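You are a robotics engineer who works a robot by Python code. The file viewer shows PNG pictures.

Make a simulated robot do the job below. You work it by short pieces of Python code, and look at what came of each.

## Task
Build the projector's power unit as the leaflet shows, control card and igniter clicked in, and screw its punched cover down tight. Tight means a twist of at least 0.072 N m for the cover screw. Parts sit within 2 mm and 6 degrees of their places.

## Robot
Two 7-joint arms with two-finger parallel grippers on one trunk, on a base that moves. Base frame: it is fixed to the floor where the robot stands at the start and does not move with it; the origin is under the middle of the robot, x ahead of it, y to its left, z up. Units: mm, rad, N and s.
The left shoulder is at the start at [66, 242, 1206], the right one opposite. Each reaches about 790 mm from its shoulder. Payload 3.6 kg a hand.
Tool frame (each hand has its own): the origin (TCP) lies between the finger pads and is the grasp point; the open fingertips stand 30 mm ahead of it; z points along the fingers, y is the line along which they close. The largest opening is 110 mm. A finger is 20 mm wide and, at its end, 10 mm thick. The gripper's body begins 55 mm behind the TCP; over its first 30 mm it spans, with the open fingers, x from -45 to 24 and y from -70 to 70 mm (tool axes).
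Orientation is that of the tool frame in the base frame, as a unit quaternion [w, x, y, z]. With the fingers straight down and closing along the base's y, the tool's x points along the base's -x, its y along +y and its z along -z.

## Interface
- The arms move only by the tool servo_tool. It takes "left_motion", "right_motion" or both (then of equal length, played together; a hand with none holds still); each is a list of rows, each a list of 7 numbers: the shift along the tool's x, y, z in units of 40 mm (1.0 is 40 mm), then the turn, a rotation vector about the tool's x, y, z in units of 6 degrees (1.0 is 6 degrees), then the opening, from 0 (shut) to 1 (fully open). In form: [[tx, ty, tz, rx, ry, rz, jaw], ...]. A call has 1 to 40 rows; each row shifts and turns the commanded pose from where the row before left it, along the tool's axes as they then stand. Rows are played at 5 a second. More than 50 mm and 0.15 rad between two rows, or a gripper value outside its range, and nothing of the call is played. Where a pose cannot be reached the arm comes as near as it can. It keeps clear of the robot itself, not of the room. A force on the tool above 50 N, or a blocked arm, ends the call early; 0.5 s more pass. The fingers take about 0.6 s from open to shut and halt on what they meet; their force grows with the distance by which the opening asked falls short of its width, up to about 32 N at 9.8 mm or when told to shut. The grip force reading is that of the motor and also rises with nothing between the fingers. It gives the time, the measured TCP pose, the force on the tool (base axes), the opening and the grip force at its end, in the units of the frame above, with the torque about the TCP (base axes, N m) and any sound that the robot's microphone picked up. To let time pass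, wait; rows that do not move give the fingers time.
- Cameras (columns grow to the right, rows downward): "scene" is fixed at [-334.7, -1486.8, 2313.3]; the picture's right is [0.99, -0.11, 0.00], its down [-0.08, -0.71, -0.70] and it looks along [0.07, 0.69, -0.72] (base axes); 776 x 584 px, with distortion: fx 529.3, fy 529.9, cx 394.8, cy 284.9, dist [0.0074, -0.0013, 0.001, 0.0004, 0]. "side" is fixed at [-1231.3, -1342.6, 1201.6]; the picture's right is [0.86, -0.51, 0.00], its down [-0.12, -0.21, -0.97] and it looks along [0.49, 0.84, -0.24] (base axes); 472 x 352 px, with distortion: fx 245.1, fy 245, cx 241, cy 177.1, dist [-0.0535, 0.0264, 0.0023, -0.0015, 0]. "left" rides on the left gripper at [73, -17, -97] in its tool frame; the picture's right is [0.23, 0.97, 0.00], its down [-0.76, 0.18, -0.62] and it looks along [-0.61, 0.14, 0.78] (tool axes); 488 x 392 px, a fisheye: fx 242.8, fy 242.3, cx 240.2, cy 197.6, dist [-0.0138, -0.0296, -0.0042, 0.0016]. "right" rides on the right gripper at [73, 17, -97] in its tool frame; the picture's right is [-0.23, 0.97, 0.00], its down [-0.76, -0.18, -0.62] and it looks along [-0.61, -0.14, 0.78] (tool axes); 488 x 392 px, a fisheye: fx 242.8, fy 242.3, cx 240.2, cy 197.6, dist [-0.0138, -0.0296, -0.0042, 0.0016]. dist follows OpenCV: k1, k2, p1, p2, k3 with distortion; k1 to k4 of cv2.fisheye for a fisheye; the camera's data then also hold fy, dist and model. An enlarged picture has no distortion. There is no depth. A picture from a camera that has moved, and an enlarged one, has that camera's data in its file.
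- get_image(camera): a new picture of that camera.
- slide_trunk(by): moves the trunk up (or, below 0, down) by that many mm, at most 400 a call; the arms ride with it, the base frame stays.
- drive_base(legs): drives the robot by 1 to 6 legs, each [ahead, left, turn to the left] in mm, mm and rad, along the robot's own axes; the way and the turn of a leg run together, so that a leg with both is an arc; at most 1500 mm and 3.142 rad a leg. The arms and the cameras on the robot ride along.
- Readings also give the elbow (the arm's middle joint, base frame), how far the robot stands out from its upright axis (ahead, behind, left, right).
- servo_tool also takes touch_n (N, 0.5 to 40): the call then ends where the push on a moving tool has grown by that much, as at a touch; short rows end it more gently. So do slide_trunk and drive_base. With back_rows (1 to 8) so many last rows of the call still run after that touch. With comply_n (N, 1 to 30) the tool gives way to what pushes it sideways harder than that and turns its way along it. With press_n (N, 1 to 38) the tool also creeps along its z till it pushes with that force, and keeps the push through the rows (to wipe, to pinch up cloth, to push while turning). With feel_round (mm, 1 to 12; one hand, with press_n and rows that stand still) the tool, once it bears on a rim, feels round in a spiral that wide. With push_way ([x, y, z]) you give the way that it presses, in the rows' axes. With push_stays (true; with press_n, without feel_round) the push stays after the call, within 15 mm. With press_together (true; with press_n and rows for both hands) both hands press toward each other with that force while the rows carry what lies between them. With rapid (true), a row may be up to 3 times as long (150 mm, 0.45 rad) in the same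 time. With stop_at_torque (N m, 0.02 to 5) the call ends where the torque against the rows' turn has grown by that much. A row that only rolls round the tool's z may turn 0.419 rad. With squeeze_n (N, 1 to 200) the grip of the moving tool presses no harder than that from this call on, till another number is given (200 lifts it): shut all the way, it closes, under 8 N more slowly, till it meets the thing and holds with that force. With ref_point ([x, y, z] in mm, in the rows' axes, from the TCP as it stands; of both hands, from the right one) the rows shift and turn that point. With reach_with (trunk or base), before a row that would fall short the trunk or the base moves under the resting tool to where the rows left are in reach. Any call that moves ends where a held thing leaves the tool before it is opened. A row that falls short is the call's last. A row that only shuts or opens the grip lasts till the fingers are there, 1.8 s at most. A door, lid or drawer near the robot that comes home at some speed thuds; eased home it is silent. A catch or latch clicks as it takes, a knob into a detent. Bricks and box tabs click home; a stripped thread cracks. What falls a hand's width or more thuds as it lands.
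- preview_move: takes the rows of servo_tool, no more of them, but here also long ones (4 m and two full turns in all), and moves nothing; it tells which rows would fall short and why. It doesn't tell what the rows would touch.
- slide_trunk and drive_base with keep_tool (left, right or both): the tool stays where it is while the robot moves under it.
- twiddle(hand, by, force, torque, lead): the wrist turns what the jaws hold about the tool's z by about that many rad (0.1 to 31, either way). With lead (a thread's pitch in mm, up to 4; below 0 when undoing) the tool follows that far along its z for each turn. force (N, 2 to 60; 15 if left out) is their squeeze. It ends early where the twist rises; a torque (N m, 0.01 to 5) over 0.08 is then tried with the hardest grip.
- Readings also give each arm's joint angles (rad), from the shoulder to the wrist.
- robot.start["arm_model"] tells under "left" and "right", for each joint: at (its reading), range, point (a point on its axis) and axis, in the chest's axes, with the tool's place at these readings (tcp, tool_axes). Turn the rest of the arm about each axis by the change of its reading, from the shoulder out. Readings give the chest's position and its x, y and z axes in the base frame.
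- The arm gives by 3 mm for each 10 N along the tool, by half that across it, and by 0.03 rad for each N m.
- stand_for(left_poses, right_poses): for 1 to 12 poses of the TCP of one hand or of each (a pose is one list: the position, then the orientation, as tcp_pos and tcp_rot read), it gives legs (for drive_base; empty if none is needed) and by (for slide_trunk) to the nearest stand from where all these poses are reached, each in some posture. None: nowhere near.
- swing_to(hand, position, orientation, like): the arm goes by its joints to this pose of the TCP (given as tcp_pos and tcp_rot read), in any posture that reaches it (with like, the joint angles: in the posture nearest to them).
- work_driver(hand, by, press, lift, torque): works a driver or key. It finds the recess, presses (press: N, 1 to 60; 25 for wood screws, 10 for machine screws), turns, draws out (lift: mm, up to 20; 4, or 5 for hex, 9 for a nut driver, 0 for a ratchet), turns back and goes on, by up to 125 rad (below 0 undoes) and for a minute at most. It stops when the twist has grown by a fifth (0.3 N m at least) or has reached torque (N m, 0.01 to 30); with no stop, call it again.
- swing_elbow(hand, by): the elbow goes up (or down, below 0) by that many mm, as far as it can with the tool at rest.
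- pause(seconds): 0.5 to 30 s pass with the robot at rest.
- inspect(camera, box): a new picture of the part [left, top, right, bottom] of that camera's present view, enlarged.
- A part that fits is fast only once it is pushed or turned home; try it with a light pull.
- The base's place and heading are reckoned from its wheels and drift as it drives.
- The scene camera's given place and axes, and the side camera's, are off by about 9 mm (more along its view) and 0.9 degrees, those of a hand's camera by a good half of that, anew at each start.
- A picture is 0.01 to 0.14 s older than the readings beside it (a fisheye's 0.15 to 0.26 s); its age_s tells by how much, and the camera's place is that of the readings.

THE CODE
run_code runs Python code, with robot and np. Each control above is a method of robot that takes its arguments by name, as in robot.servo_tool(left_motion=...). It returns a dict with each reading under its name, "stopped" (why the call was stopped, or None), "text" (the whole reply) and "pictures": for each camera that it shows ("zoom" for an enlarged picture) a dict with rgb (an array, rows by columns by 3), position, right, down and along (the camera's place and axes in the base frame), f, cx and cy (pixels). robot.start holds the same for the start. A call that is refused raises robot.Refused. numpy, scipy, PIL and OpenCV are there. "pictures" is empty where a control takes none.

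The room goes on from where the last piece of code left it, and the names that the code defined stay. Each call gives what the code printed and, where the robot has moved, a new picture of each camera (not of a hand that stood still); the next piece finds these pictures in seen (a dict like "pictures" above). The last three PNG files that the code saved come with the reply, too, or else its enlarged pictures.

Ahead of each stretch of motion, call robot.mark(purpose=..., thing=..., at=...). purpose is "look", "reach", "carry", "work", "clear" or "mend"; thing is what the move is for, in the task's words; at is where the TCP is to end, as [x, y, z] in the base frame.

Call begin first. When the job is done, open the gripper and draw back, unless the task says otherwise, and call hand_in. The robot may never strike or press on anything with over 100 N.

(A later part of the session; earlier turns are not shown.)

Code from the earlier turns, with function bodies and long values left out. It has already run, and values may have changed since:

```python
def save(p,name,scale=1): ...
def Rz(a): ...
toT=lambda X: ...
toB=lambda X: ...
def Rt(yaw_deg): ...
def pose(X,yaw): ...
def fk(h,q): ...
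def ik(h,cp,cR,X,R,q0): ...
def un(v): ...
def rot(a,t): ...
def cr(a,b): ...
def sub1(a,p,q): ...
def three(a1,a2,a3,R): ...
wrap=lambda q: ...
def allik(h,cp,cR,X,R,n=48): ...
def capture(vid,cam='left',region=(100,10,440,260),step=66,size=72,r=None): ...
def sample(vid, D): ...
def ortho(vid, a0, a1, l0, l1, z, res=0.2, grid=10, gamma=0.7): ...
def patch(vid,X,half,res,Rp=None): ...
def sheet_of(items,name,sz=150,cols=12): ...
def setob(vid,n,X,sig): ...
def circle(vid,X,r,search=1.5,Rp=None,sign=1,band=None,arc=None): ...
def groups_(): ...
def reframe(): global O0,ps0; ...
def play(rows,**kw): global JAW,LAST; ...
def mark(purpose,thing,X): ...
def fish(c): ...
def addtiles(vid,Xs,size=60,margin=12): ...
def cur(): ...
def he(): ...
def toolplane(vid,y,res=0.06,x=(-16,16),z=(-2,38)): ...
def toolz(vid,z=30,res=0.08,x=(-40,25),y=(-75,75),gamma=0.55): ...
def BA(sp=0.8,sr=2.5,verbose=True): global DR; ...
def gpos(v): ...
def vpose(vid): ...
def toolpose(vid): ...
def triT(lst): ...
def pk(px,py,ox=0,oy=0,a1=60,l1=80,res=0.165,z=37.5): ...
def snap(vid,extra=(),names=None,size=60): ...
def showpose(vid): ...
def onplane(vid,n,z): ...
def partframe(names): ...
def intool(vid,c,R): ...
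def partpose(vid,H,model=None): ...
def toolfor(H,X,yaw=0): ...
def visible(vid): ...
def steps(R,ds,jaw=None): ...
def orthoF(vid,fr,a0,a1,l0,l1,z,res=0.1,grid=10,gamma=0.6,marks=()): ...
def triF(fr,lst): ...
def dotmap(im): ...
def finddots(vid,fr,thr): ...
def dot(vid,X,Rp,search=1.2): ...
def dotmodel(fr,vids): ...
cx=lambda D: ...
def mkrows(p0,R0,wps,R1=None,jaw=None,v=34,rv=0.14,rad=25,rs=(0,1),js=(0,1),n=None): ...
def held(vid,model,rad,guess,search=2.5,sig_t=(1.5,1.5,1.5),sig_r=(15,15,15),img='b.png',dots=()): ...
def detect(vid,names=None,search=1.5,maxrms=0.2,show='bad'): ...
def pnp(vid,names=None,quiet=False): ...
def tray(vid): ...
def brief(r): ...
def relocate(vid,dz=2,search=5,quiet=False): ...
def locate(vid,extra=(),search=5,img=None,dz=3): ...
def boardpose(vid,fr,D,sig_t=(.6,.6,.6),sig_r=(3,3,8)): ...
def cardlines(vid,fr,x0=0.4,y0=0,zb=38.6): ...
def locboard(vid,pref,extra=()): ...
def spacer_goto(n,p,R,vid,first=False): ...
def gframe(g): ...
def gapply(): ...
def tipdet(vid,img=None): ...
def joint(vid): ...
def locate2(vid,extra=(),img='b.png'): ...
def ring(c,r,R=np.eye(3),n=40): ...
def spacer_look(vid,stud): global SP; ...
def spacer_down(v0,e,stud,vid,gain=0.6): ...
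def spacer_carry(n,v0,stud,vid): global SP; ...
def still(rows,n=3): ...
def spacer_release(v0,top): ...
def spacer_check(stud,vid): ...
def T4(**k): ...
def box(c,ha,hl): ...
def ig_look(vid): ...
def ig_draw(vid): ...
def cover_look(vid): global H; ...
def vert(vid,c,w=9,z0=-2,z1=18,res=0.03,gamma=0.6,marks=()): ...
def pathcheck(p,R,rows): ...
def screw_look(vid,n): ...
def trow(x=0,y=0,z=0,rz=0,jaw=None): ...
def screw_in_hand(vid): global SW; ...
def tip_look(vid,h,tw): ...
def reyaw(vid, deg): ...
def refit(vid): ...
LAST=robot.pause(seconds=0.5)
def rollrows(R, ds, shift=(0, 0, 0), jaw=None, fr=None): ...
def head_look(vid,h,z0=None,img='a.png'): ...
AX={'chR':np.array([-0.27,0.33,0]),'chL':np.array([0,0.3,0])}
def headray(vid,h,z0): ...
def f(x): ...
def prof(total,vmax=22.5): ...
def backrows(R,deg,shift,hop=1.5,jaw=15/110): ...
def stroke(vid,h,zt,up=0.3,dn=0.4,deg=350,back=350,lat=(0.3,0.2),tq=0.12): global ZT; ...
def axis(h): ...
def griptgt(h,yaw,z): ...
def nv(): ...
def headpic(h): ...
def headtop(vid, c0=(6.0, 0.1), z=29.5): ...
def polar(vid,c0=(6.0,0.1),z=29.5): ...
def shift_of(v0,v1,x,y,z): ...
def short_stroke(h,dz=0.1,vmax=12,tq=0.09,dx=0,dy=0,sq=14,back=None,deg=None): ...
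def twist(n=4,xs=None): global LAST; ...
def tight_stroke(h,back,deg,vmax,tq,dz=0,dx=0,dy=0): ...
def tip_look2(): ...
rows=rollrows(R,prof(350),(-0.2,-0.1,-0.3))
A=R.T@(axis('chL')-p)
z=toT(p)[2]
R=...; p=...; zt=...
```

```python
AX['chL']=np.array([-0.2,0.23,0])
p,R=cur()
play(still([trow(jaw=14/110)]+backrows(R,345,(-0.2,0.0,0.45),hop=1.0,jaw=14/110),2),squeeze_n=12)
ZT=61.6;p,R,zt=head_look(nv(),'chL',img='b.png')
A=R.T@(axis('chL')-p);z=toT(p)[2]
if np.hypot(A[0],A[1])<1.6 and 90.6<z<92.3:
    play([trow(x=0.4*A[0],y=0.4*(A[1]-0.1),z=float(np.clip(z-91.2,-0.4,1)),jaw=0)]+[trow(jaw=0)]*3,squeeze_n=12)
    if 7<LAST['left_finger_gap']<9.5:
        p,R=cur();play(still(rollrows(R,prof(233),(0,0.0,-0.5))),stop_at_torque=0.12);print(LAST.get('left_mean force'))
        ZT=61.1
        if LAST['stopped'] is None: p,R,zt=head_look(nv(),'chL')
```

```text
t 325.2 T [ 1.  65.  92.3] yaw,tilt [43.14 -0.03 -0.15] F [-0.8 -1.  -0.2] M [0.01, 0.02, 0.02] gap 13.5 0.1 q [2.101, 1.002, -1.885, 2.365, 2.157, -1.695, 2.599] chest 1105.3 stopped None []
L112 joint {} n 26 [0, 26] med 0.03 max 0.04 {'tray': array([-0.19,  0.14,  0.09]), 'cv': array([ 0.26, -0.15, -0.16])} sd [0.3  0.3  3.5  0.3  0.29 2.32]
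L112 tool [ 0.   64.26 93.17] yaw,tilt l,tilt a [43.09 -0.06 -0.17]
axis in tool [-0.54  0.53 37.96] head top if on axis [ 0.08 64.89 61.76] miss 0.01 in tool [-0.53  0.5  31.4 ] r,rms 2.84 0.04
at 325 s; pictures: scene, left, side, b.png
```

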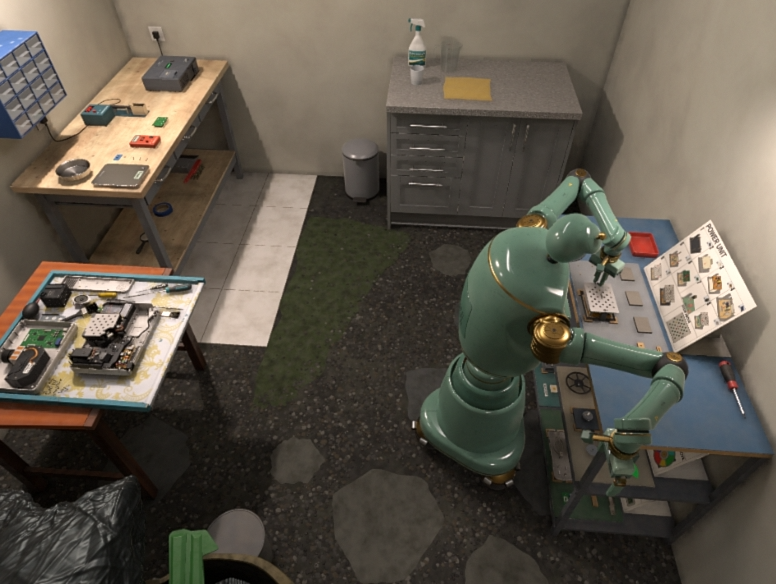

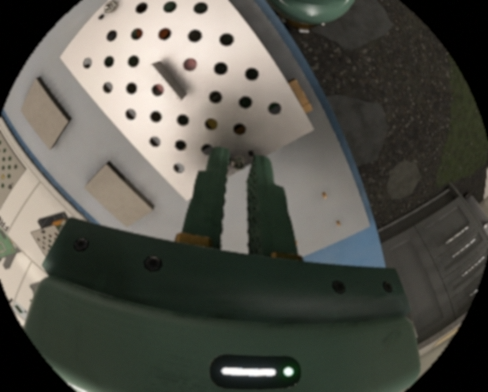

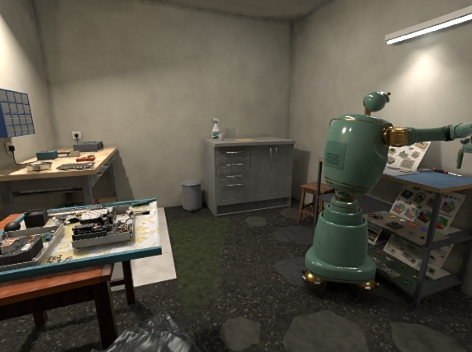

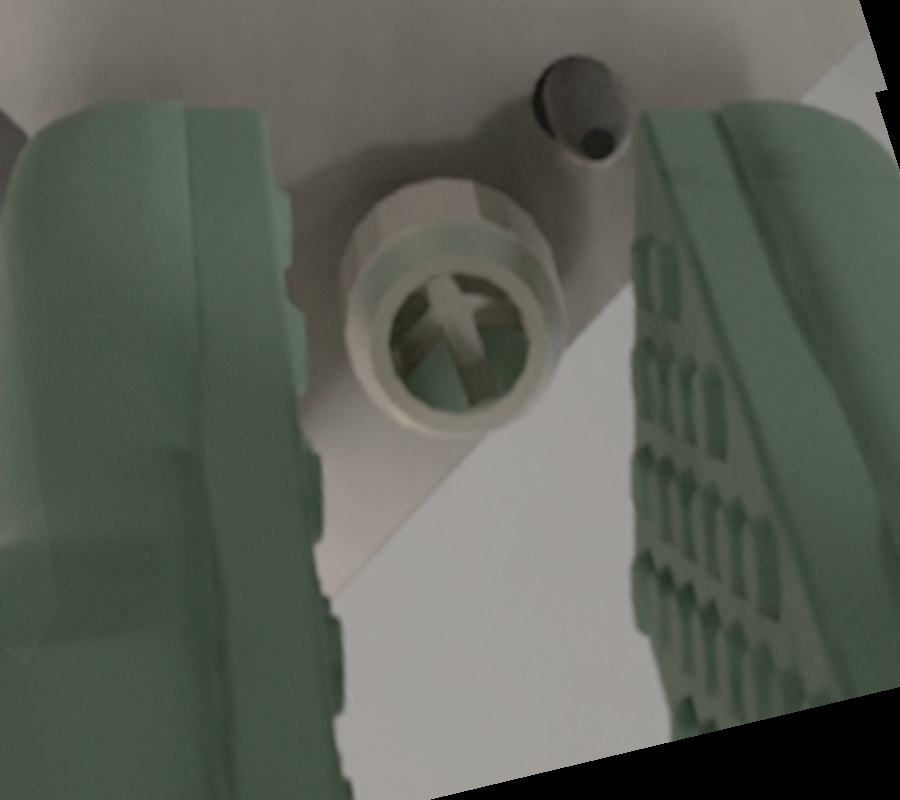

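```python
play(still([trow(x=-0.15,y=0.1,z=0.9),trow(z=0.6)]))
ZT=61.7;p,R,zt=head_look(nv(),'chL',img='b.png')
A=R.T@(axis('chL')-p);z=toT(p)[2]
if np.hypot(A[0],A[1])<1.6 and 90.6<z<92.0:
    play([trow(z=float(np.clip(z-91.3,0,1)),jaw=0)]+[trow(jaw=0)]*3,squeeze_n=12)
    if 7<LAST['left_finger_gap']<9.5:
        p,R=cur();play(still(rollrows(R,prof(233),(0,0.0,-0.2))),stop_at_torque=0.12);print(LAST.get('left_mean force'))
        ZT=61.1
        if LAST['stopped'] is None: p,R,zt=head_look(nv(),'chL')
```

```text
t 326.2 T [-0.8 65.2 90.9] yaw,tilt [43.06  0.05 -0.24] F [ 0.2  1.2 -0.2] M [0.0, 0.02, 0.01] gap 13.5 0.0 q [2.098, 1.002, -1.885, 2.365, 2.154, -1.693, 2.599] chest 1105.3 stopped None []
L113 joint {} n 27 [0, 27] med 0.02 max 0.09 {'tray': array([-0.19,  0.14,  0.09]), 'cv': array([ 0.29, -0.18,  1.  ])} sd [0.3  0.3  3.5  0.29 0.29 2.35]
L113 tool [-0.29 63.99 90.98] yaw,tilt l,tilt a [43.   -0.02 -0.21]
axis in tool [-0.9   0.52 35.78] head top if on axis [ 0.04 64.86 61.72] miss 0.01 in tool [-0.89  0.49 29.25] r,rms 2.83 0.08
t 327.6 T [-1.1 65.3 90.6] yaw,tilt [43.03  0.32 -0.08] F [-2.3  0.2 -0.3] M [0.02, 0.04, -0.02] gap 7.2 24.4 q [2.098, 1.0, -1.887, 2.363, 2.157, -1.695, 2.597] chest 1105.3 stopped None []
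t 330.9 T [ 1.8 66.7 89.5] yaw,tilt [170.22  -0.     0.15] F [-1.1 -0.7 -0.4] M [-0.03, 0.05, -0.01] gap 7.3 24.8 q [1.543, 1.004, -1.274, 2.361, 2.269, -2.138, -1.239] chest 1107.5 stopped None []
[-1.56, -0.15, -0.09]
L114 joint {} n 26 [0, 26] med 0.02 max 0.07 {'tray': array([-0.19,  0.14,  0.09]), 'cv': array([ 0.29, -0.14, -1.15])} sd [0.3  0.3  3.5  0.29 0.3  2.58]
L114 tool [ 1.34 64.91 90.72] yaw,tilt l,tilt a [170.32  -0.04   0.01]
axis in tool [-1.18  0.21 35.52] head top if on axis [ 0.17 64.97 61.07] miss 0.07 in tool [-1.19  0.14 29.65] r,rms 2.83 0.1
at 331 s; pictures: scene, left, side, b.png, a.png
```

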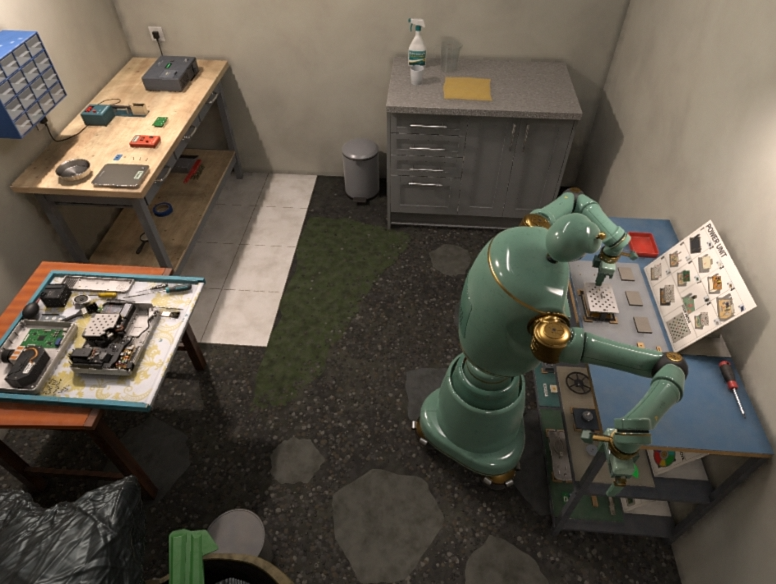

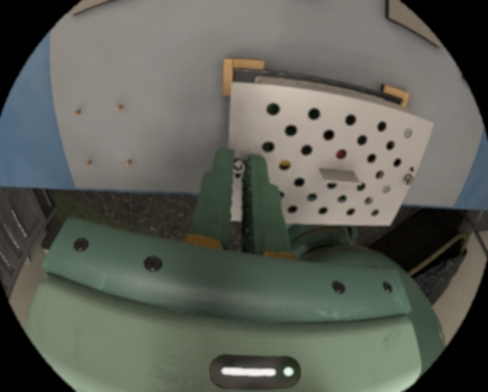

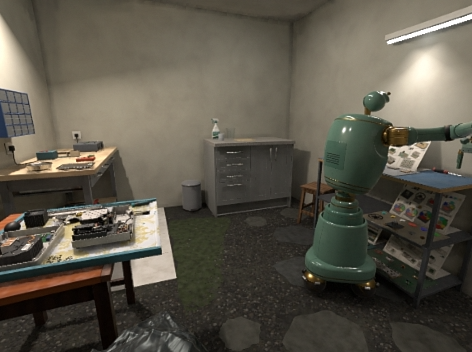

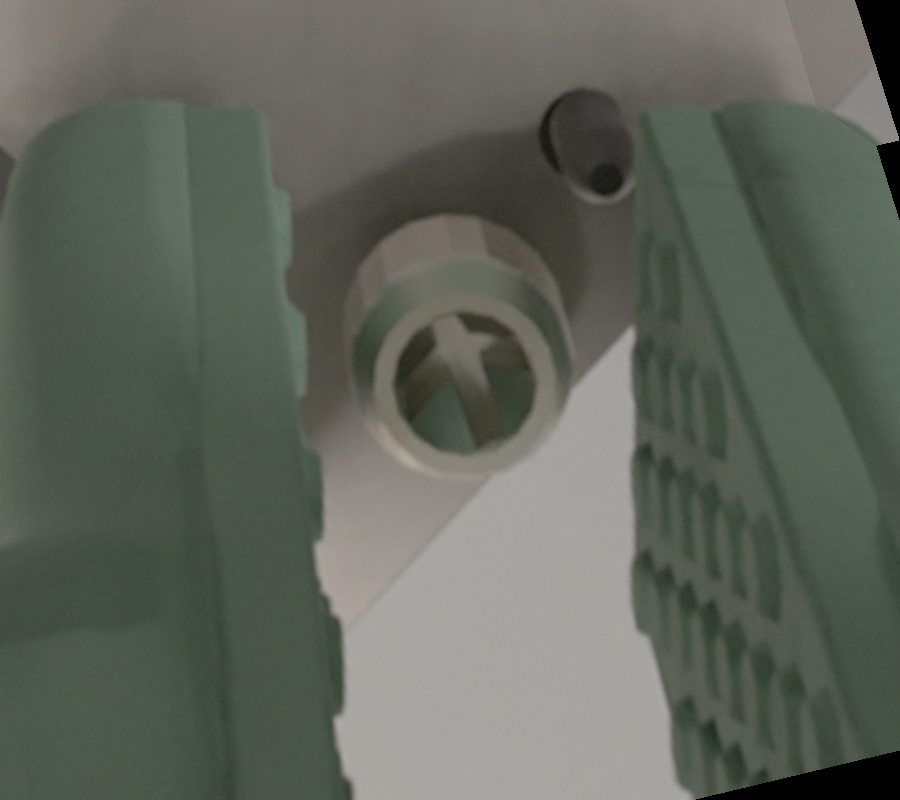

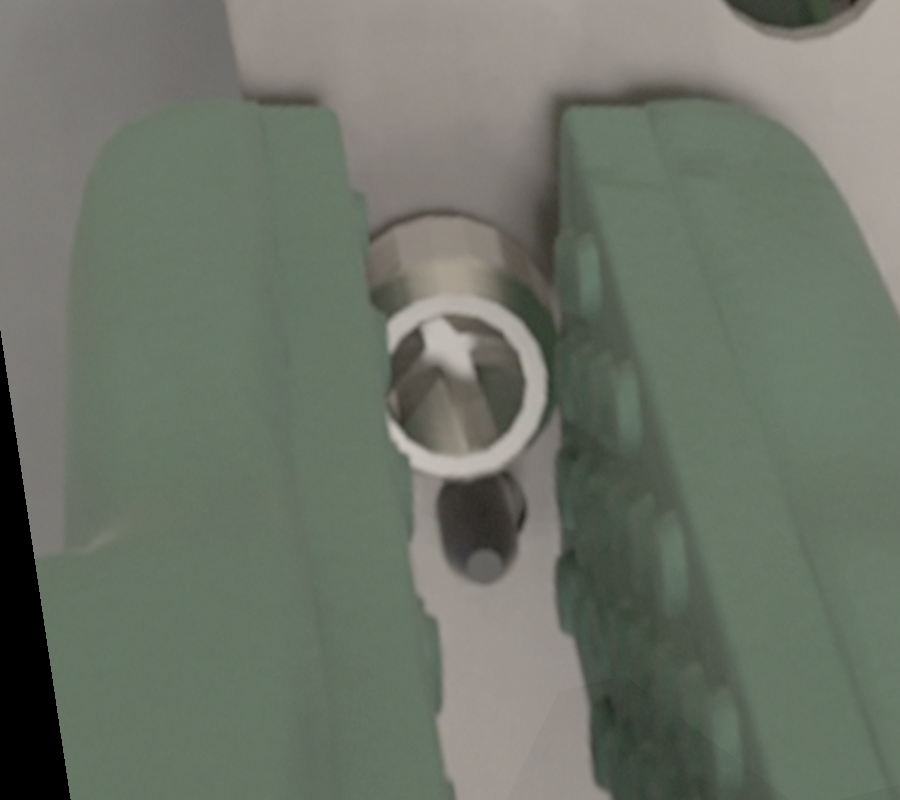

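```python
XS=7.0;HALF=52;RP=[7.0,0.1,0]
p,_=toolpose('L114');_,R=cur()
tg=griptgt('chL',HALF,91.6);d=tg-toT(p);print(tg,d)
mark('work','second cover screw',toB([tg[0],tg[1],88.5]))
play(still([trow(jaw=14/110)]+backrows(R,189.8+HALF,d,hop=0.8,jaw=14/110)))
ZT=61.1;p,R,zt=head_look(nv(),'chL',img='b.png')
A=R.T@(axis('chL')-p);z=toT(p)[2]
e=0.5*(A[:2]-[XS,0.3]);dz=z-89.0
play(still([trow(x=e[0]*.6,y=e[1]*.6,z=dz*.2),trow(x=e[0]*.4,y=e[1]*.4,z=dz*.3),trow(z=dz*.3),trow(z=dz*.2)]),touch_n=4.5,back_rows=3)
p,R,zt=head_look(nv(),'chL')
```

```text
[ 4.557 70.362 91.6  ] [3.213 5.451 0.88 ]
t 334.9 T [ 3.2 71.6 90.9] yaw,tilt [51.88 -0.01 -0.28] F [-0.7 -0.1  0.2] M [-0.01, 0.03, 0.0] gap 13.6 0.2 q [2.105, 1.019, -1.895, 2.354, 2.154, -1.689, 2.721] chest 1107.5 stopped None []
L115 joint {} n 26 [0, 26] med 0.03 max 0.08 {'tray': array([-0.19,  0.14,  0.09]), 'cv': array([ 0.32, -0.09, -5.44])} sd [0.3  0.3  3.5  0.29 0.3  2.95]
L115 tool [ 3.47 69.49 92.86] yaw,tilt l,tilt a [52.01  0.04 -0.42]
axis in tool [ 5.19 -0.28 37.69] head top if on axis [ 0.28 65.05 60.4 ] miss 0.21 in tool [ 5.26 -0.09 32.49] r,rms 3.04 0.2
t 336.5 T [ 4.9 70.6 86.8] yaw,tilt [51.97  0.01 -0.27] F [ 0.5 -0.5  0.4] M [-0.01, 0.02, -0.03] gap 13.6 0.2 q [2.091, 1.019, -1.899, 2.351, 2.135, -1.682, 2.716] chest 1107.5 stopped None []
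L116 joint {} n 26 [0, 26] med 0.03 max 0.09 {'tray': array([-0.19,  0.14,  0.09]), 'cv': array([ 0.36, -0.13, -4.78])} sd [0.3  0.3  3.5  0.29 0.29 2.31]
L116 tool [ 3.91 69.9  88.35] yaw,tilt l,tilt a [51.92  0.01 -0.39]
axis in tool [ 5.86 -0.23 33.18] head top if on axis [-1.22 65.69 62.46] miss 1.85 in tool [ 6.33  1.54 25.92] r,rms 2.39 0.37
at 337 s; pictures: scene, left, side, b.png, a.png
```

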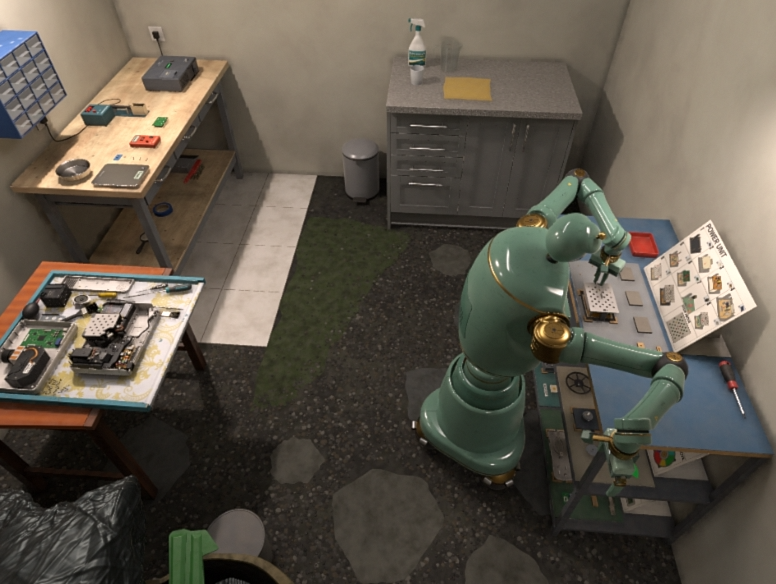

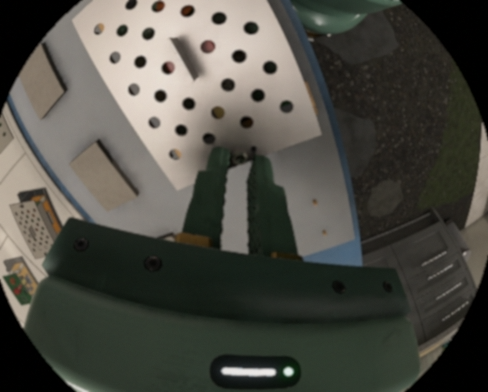

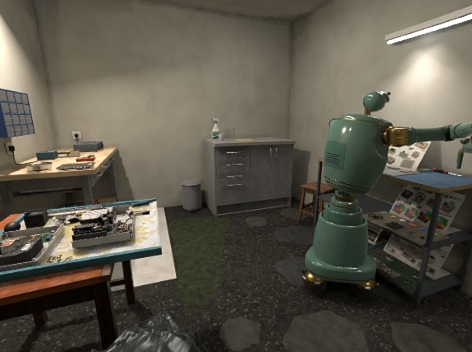

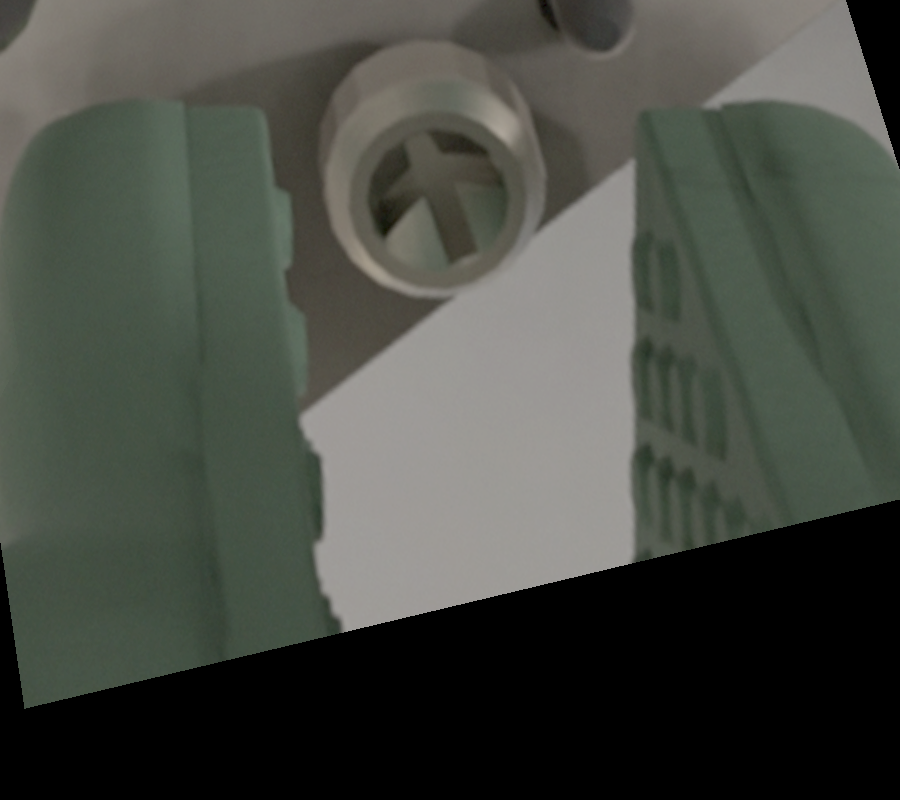

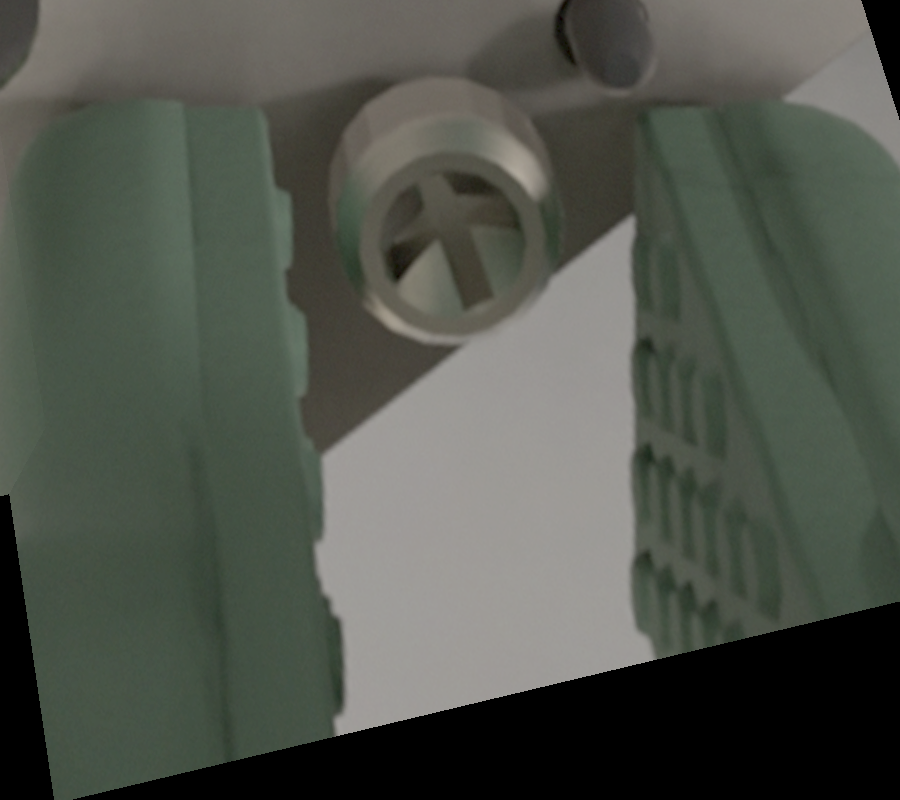

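```python
play([trow(x=-0.8,y=-0.1,z=-0.2)]+[trow(jaw=0)]*4,squeeze_n=20)
i0=headpic('chL')
play(still([trow(rz=d) for d in prof(2*HALF,16)]),ref_point=RP,stop_at_torque=0.1)
print(LAST.get('left_mean force'))
ZT=60.85
if LAST['stopped'] is None: p,R,zt=head_look(nv(),'chL')
save(i0,'b.png',2)
```

```text
t 337.8 T [ 5.3 70.3 86.8] yaw,tilt [51.78  0.1  -0.11] F [-1.5  0.8  1. ] M [0.03, 0.01, -0.02] gap 7.9 22.3 q [2.093, 1.016, -1.901, 2.347, 2.138, -1.686, 2.717] chest 1107.5 stopped None []
t 340.3 T [ 4.6 61.5 86.7] yaw,tilt [-52.09   0.15  -0.24] F [-0.4 -1.2 -0.2] M [-0.03, 0.03, -0.02] gap 7.9 22.1 q [1.871, 1.004, -1.649, 2.346, 2.171, -1.85, 1.018] chest 1107.5 stopped None []
[-0.88, -1.16, -0.07]
L118 joint {} n 15 [0, 15] med 0.03 max 0.06 {'tray': array([-0.19,  0.14,  0.09]), 'cv': array([ 0.39, -0.15, -4.97])} sd [0.3  0.3  3.5  0.29 0.29 2.32]
L118 tool [ 4.1  60.37 88.11] yaw,tilt l,tilt a [-52.09   0.13  -0.21]
axis in tool [ 5.82  0.08 32.9 ] head top if on axis [ 0.67 65.09 59.85] miss 0.26 in tool [ 5.87  0.31 28.26] r,rms 3.02 0.28
at 340 s; pictures: scene, left, side, a.png, b.png
```

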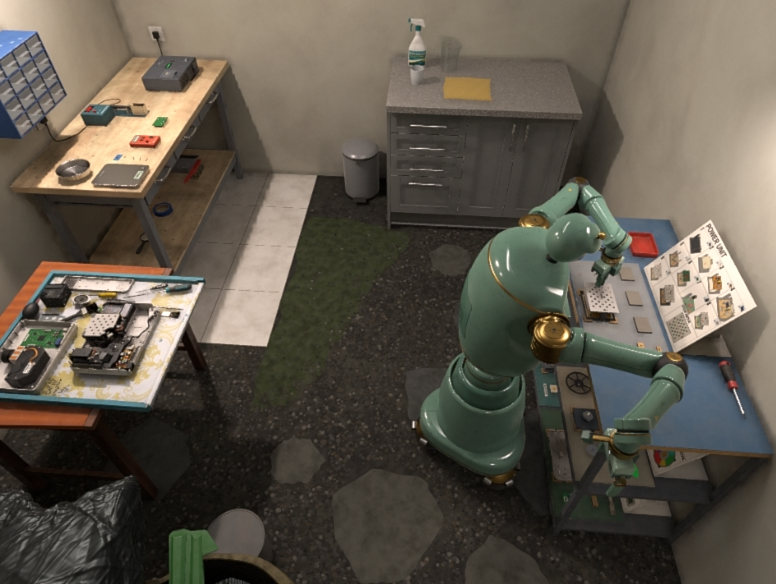

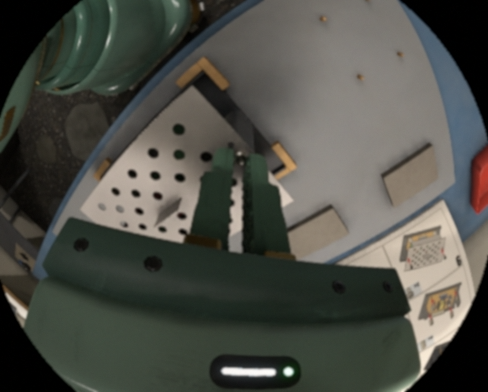

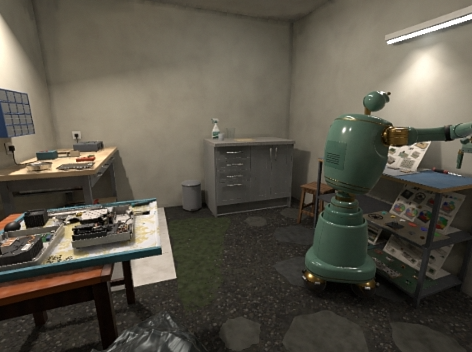

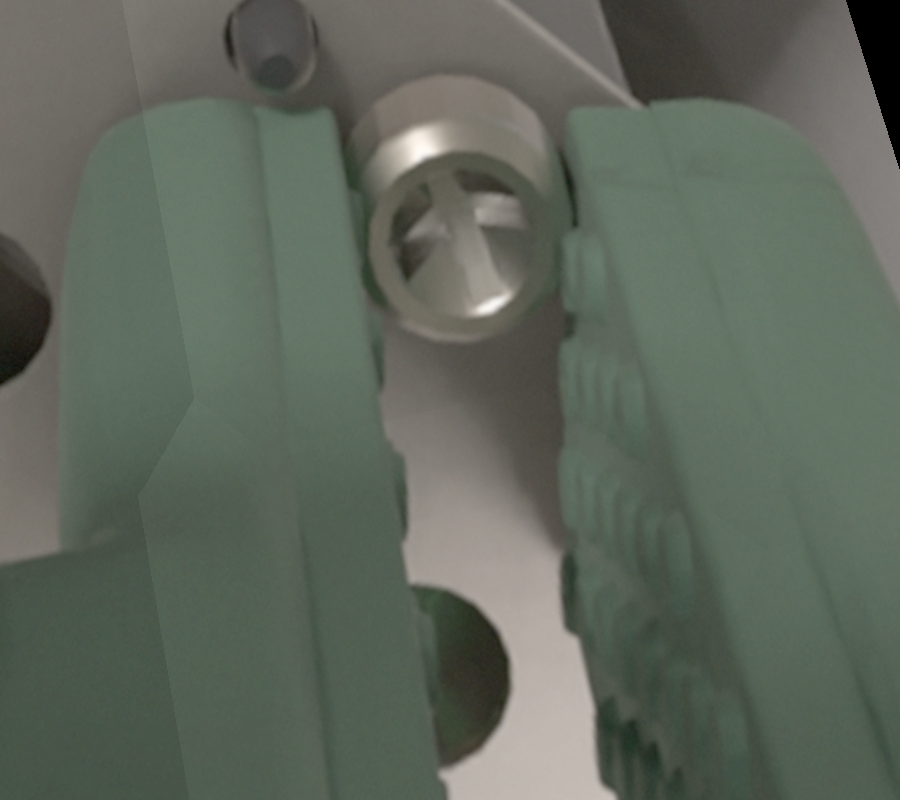

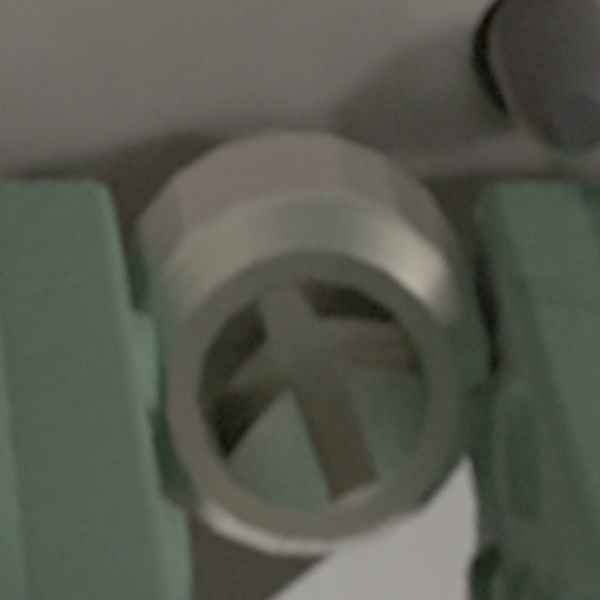

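```python
ims=[]
for k in range(3):
    ok,im=short_stroke('chL',dz=-0.2 if k==0 else 0,dx=-0.37 if k==0 else 0,dy=-0.4 if k==0 else 0,vmax=16,sq=20,tq=0.1);ims.append(np.vstack(im+im[:2-len(im)]))
    if not ok: break
ZT=60.2
if LAST['stopped'] is None: p,R,zt=head_look(nv(),'chL')
save(np.hstack(ims),'b.png')
```

```text
Traceback (most recent call last):
  File "code141", line 3, in <module>
    ok,im=short_stroke('chL',dz=-0.2 if k==0 else 0,dx=-0.37 if k==0 else 0,dy=-0.4 if k==0 else 0,vmax=16,sq=20,tq=0.1);ims.append(np.vstack(im+im[:2-len(im)]))
          ~~~~~~~~~~~~^^^^^^^^^^^^^^^^^^^^^^^^^^^^^^^^^^^^^^^^^^^^^^^^^^^^^^^^^^^^^^^^^^^^^^^^^^^^^^^^^^^^^^^^^^^^^^^^^^
  File "code118", line 3, in short_stroke
    play([trow(jaw=j)]+[trow(rz=d,z=dz/len(ds),jaw=j) for d in ds]+[trow(x=dx,y=dy,jaw=j)]+[trow(jaw=0)]*3,ref_point=RP,squeeze_n=sq)
    ~~~~^^^^^^^^^^^^^^^^^^^^^^^^^^^^^^^^^^^^^^^^^^^^^^^^^^^^^^^^^^^^^^^^^^^^^^^^^^^^^^^^^^^^^^^^^^^^^^^^^^^^^^^^^^^^^^^^^^^^^^^^^^^^^
  File "code20", line 35, in play
    LAST=robot.servo_tool(left_motion=rows,**kw);JAW=rows[-1][6];brief(LAST);return LAST
Refused: row 4 steps farther than a row can; nothing moved
at 340 s; pictures: scene, side
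```

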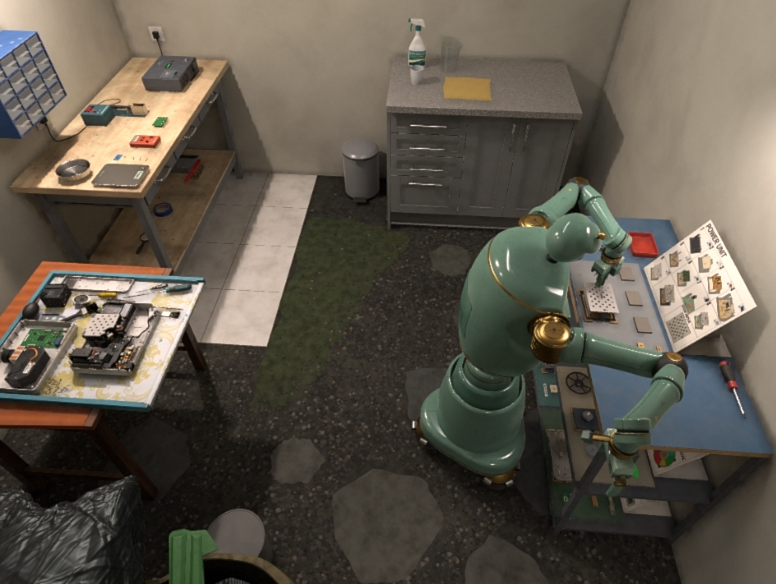

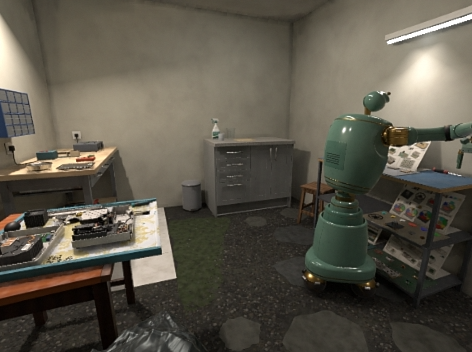

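```python
def short_stroke(h,dz=0.1,vmax=12,tq=0.09,dx=0,dy=0,sq=14,back=None,deg=None):
    ds=prof(-(back or 2*HALF),17);j=13/110
    play([trow(jaw=j)]+[trow(rz=d,z=dz/len(ds),jaw=j) for d in ds]+[trow(x=dx,y=dy,jaw=j)]+[trow(jaw=0)]*3,ref_point=RP,squeeze_n=sq)
    i0=headpic(h)
    if not 6.8<LAST['left_finger_gap']<9.5: return False,[i0]
    play(still([trow(rz=d) for d in prof(deg or 2*HALF,vmax)]),ref_point=RP,stop_at_torque=tq)
    print(LAST.get('left_mean force'))
    return LAST['stopped'] is None and LAST['left_wrist_torque'][2]<0.07,[i0,headpic(h)]
ims=[]
for k in range(3):
    ok,im=short_stroke('chL',dz=-0.2 if k==0 else 0,dx=-0.37 if k==0 else 0,dy=-0.4 if k==0 else 0,vmax=16,sq=20,tq=0.1);ims.append(np.vstack(im+im[:2-len(im)]))
    if not ok: break
ZT=60.2
if LAST['stopped'] is None: p,R,zt=head_look(nv(),'chL')
save(np.hstack(ims),'b.png')
```

```text
t 343.9 T [ 4.8 72.5 87.6] yaw,tilt [52.    0.09 -0.09] F [-1.3  0.8  1.4] M [-0.01, 0.05, 0.0] gap 8.0 22.7 q [2.094, 1.018, -1.901, 2.346, 2.14, -1.686, 2.716] chest 1107.5 stopped None []
t 346.4 T [ 4.9 59.3 88.4] yaw,tilt [-52.58  -0.1   -0.53] F [-0.9 -3.5 -0.5] M [-0.09, 0.04, 0.06] gap 8.0 22.4 q [1.868, 1.004, -1.646, 2.346, 2.169, -1.848, 1.007] chest 1107.5 stopped None []
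[-1.53, -3.93, -0.04]
t 349.9 T [ 4.7 72.2 88.2] yaw,tilt [51.66  0.15 -0.02] F [-1.6  0.9  1.2] M [-0.01, 0.03, 0.01] gap 7.9 21.2 q [2.094, 1.016, -1.901, 2.344, 2.142, -1.689, 2.709] chest 1107.5 stopped None []
t 352.4 T [ 5.2 59.7 88.9] yaw,tilt [-52.5    0.04  -0.53] F [ 1.1 -3.3 -0.9] M [-0.11, -0.05, -0.01] gap 7.9 21.7 q [1.869, 1.004, -1.646, 2.346, 2.169, -1.843, 1.005] chest 1107.5 stopped None []
[0.41, -3.81, 0.05]
t 356.9 T [ 4.7 71.6 89.3] yaw,tilt [51.82  0.34 -0.03] F [-1.3  0.4 -0.7] M [-0.01, 0.03, -0.02] gap 7.8 21.6 q [2.098, 1.012, -1.904, 2.344, 2.143, -1.686, 2.716] chest 1107.5 stopped None []
t 359.3 T [ 4.7 61.  87.4] yaw,tilt [-52.28   0.3   -0.02] F [-2.7 -0.6  0.4] M [0.01, 0.06, 0.01] gap 7.8 21.0 q [1.874, 0.995, -1.655, 2.34, 2.176, -1.852, 1.016] chest 1107.5 stopped None []
[-2.68, -0.43, -0.09]
L125 joint {} n 15 [0, 15] med 0.02 max 0.03 {'tray': array([-0.19,  0.14,  0.09]), 'cv': array([ 0.42, -0.18, -3.25])} sd [0.3  0.3  3.5  0.29 0.29 2.52]
L125 tool [ 4.54 59.63 88.53] yaw,tilt l,tilt a [-52.37   0.28   0.05]
axis in tool [ 6.53  0.05 33.35] head top if on axis [-0.67 63.63 58.41] miss 1.65 in tool [ 6.23 -1.58 30.15] r,rms 2.57 0.46
at 359 s; pictures: scene, side, a.png, b.png
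```

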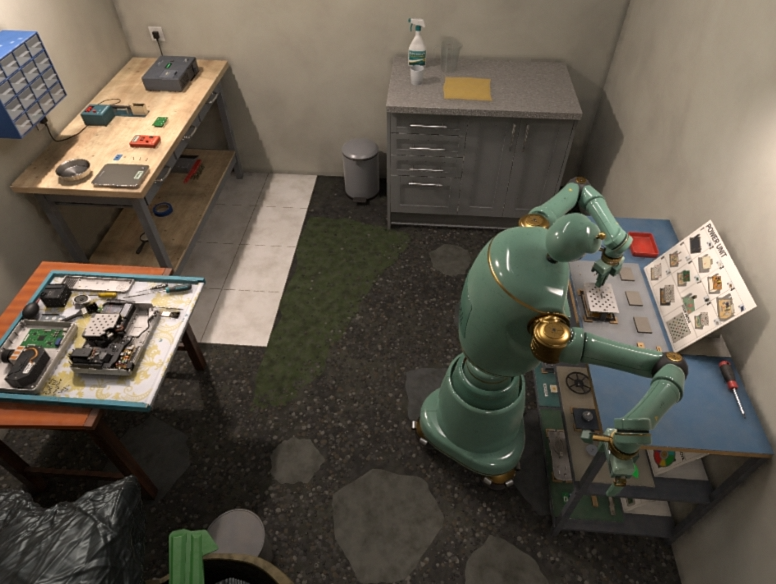

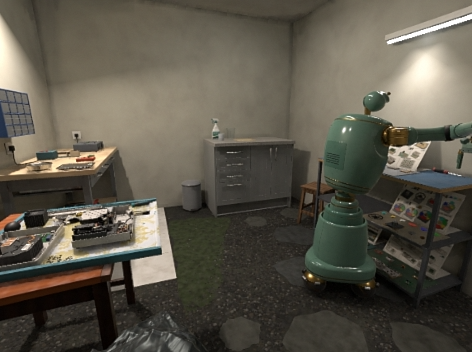

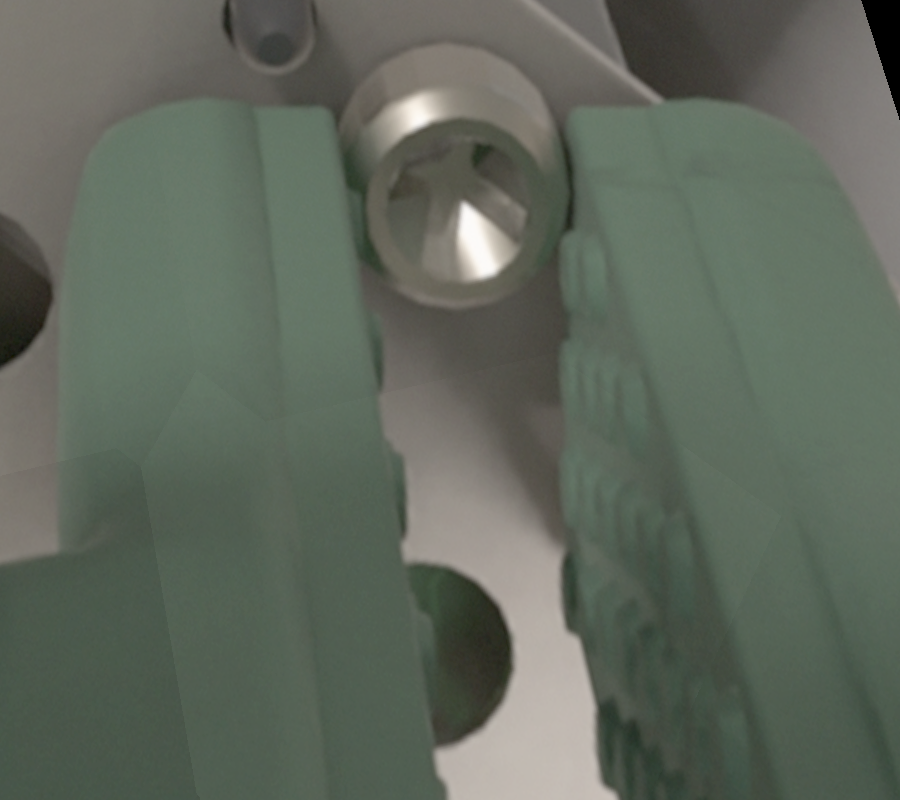

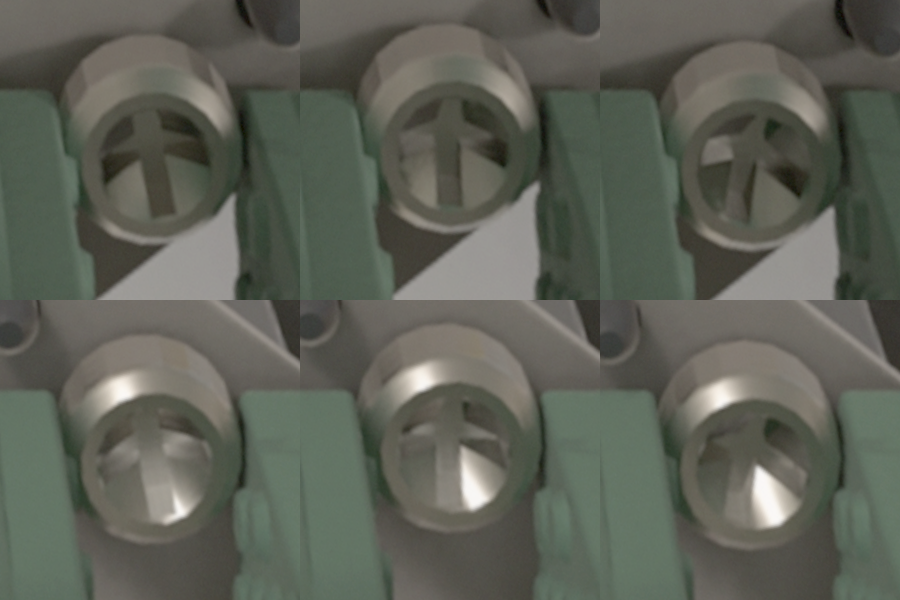

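```python
ims=[]
for k in range(4):
    ok,im=short_stroke('chL',dz=0.2 if k<2 else 0,dx=0.2 if k==0 else 0,dy=0.1 if k==0 else 0,vmax=16,sq=20,tq=0.1);ims.append(np.vstack(im+im[:2-len(im)]))
    if not ok: break
ZT=59.3
if LAST['stopped'] is None: p,R,zt=head_look(nv(),'chL')
save(np.hstack(ims),'b.png')
```

```text
t 362.9 T [ 4.5 71.3 87.9] yaw,tilt [51.94 -0.12 -0.04] F [0.7 1.3 2. ] M [-0.03, -0.02, 0.04] gap 7.5 20.8 q [2.098, 1.018, -1.904, 2.351, 2.136, -1.684, 2.721] chest 1107.5 stopped None []
t 365.4 T [ 5.  59.9 87.8] yaw,tilt [-52.25  -0.02  -0.03] F [-2.3 -0.8  2.1] M [0.01, 0.08, 0.01] gap 7.5 20.4 q [1.874, 0.998, -1.653, 2.346, 2.171, -1.85, 1.019] chest 1107.5 stopped None []
[-2.37, 0.06, 1.71]
t 369.2 T [ 5.  70.9 86.9] yaw,tilt [51.93 -0.16  0.02] F [-1.8  0.5 -0.1] M [-0.04, 0.03, 0.01] gap 8.0 22.1 q [2.1, 1.012, -1.908, 2.349, 2.133, -1.682, 2.721] chest 1107.5 stopped None []
t 371.7 T [ 4.6 60.4 87.3] yaw,tilt [-52.21   0.19  -0.22] F [-3.1 -0.3  0.2] M [0.0, 0.09, 0.01] gap 8.0 22.2 q [1.873, 1.0, -1.653, 2.342, 2.171, -1.847, 1.011] chest 1107.5 stopped None []
[-2.35, -0.12, 0.1]
t 375.5 T [ 3.8 71.4 88.2] yaw,tilt [51.93  0.15 -0.13] F [-2.5 -0.4  0.4] M [0.06, 0.03, 0.0] gap 7.7 19.8 q [2.1, 1.012, -1.908, 2.346, 2.14, -1.682, 2.717] chest 1107.5 stopped None []
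t 378.0 T [ 4.1 60.7 86.5] yaw,tilt [-52.38   0.1   -0.03] F [-1.9 -0.   2.5] M [0.03, 0.09, 0.01] gap 7.8 20.4 q [1.874, 0.998, -1.655, 2.344, 2.171, -1.85, 1.014] chest 1107.5 stopped None []
[-2.54, -0.23, 1.25]
t 381.5 T [ 4.7 72.4 86.7] yaw,tilt [51.77 -0.11 -0.12] F [-0.6  1.   0.8] M [0.01, 0.05, 0.02] gap 7.5 21.1 q [2.1, 1.016, -1.908, 2.349, 2.135, -1.681, 2.714] chest 1107.5 stopped None []
t 384.0 T [ 5.  62.1 87.5] yaw,tilt [-52.35  -0.1   -0.09] F [-1.3 -2.4  0.6] M [-0.06, 0.02, 0.0] gap 7.5 20.5 q [1.876, 1.0, -1.655, 2.346, 2.168, -1.847, 1.014] chest 1107.5 stopped None []
[-2.35, -2.2, 0.15]
L134 joint {} n 16 [0, 16] med 0.02 max 0.07 {'tray': array([-0.19,  0.14,  0.09]), 'cv': array([ 0.43, -0.17, -4.96])} sd [0.3  0.3  3.5  0.29 0.29 2.44]
L134 tool [ 4.65 59.5  88.5 ] yaw,tilt l,tilt a [-52.29  -0.07  -0.09]
axis in tool [ 6.84  0.04 33.29] head top if on axis [ 0.77 65.15 57.8 ] miss 0.35 in tool [ 6.91  0.38 30.69] r,rms 2.79 0.37
at 384 s; pictures: scene, side, a.png, b.png
```

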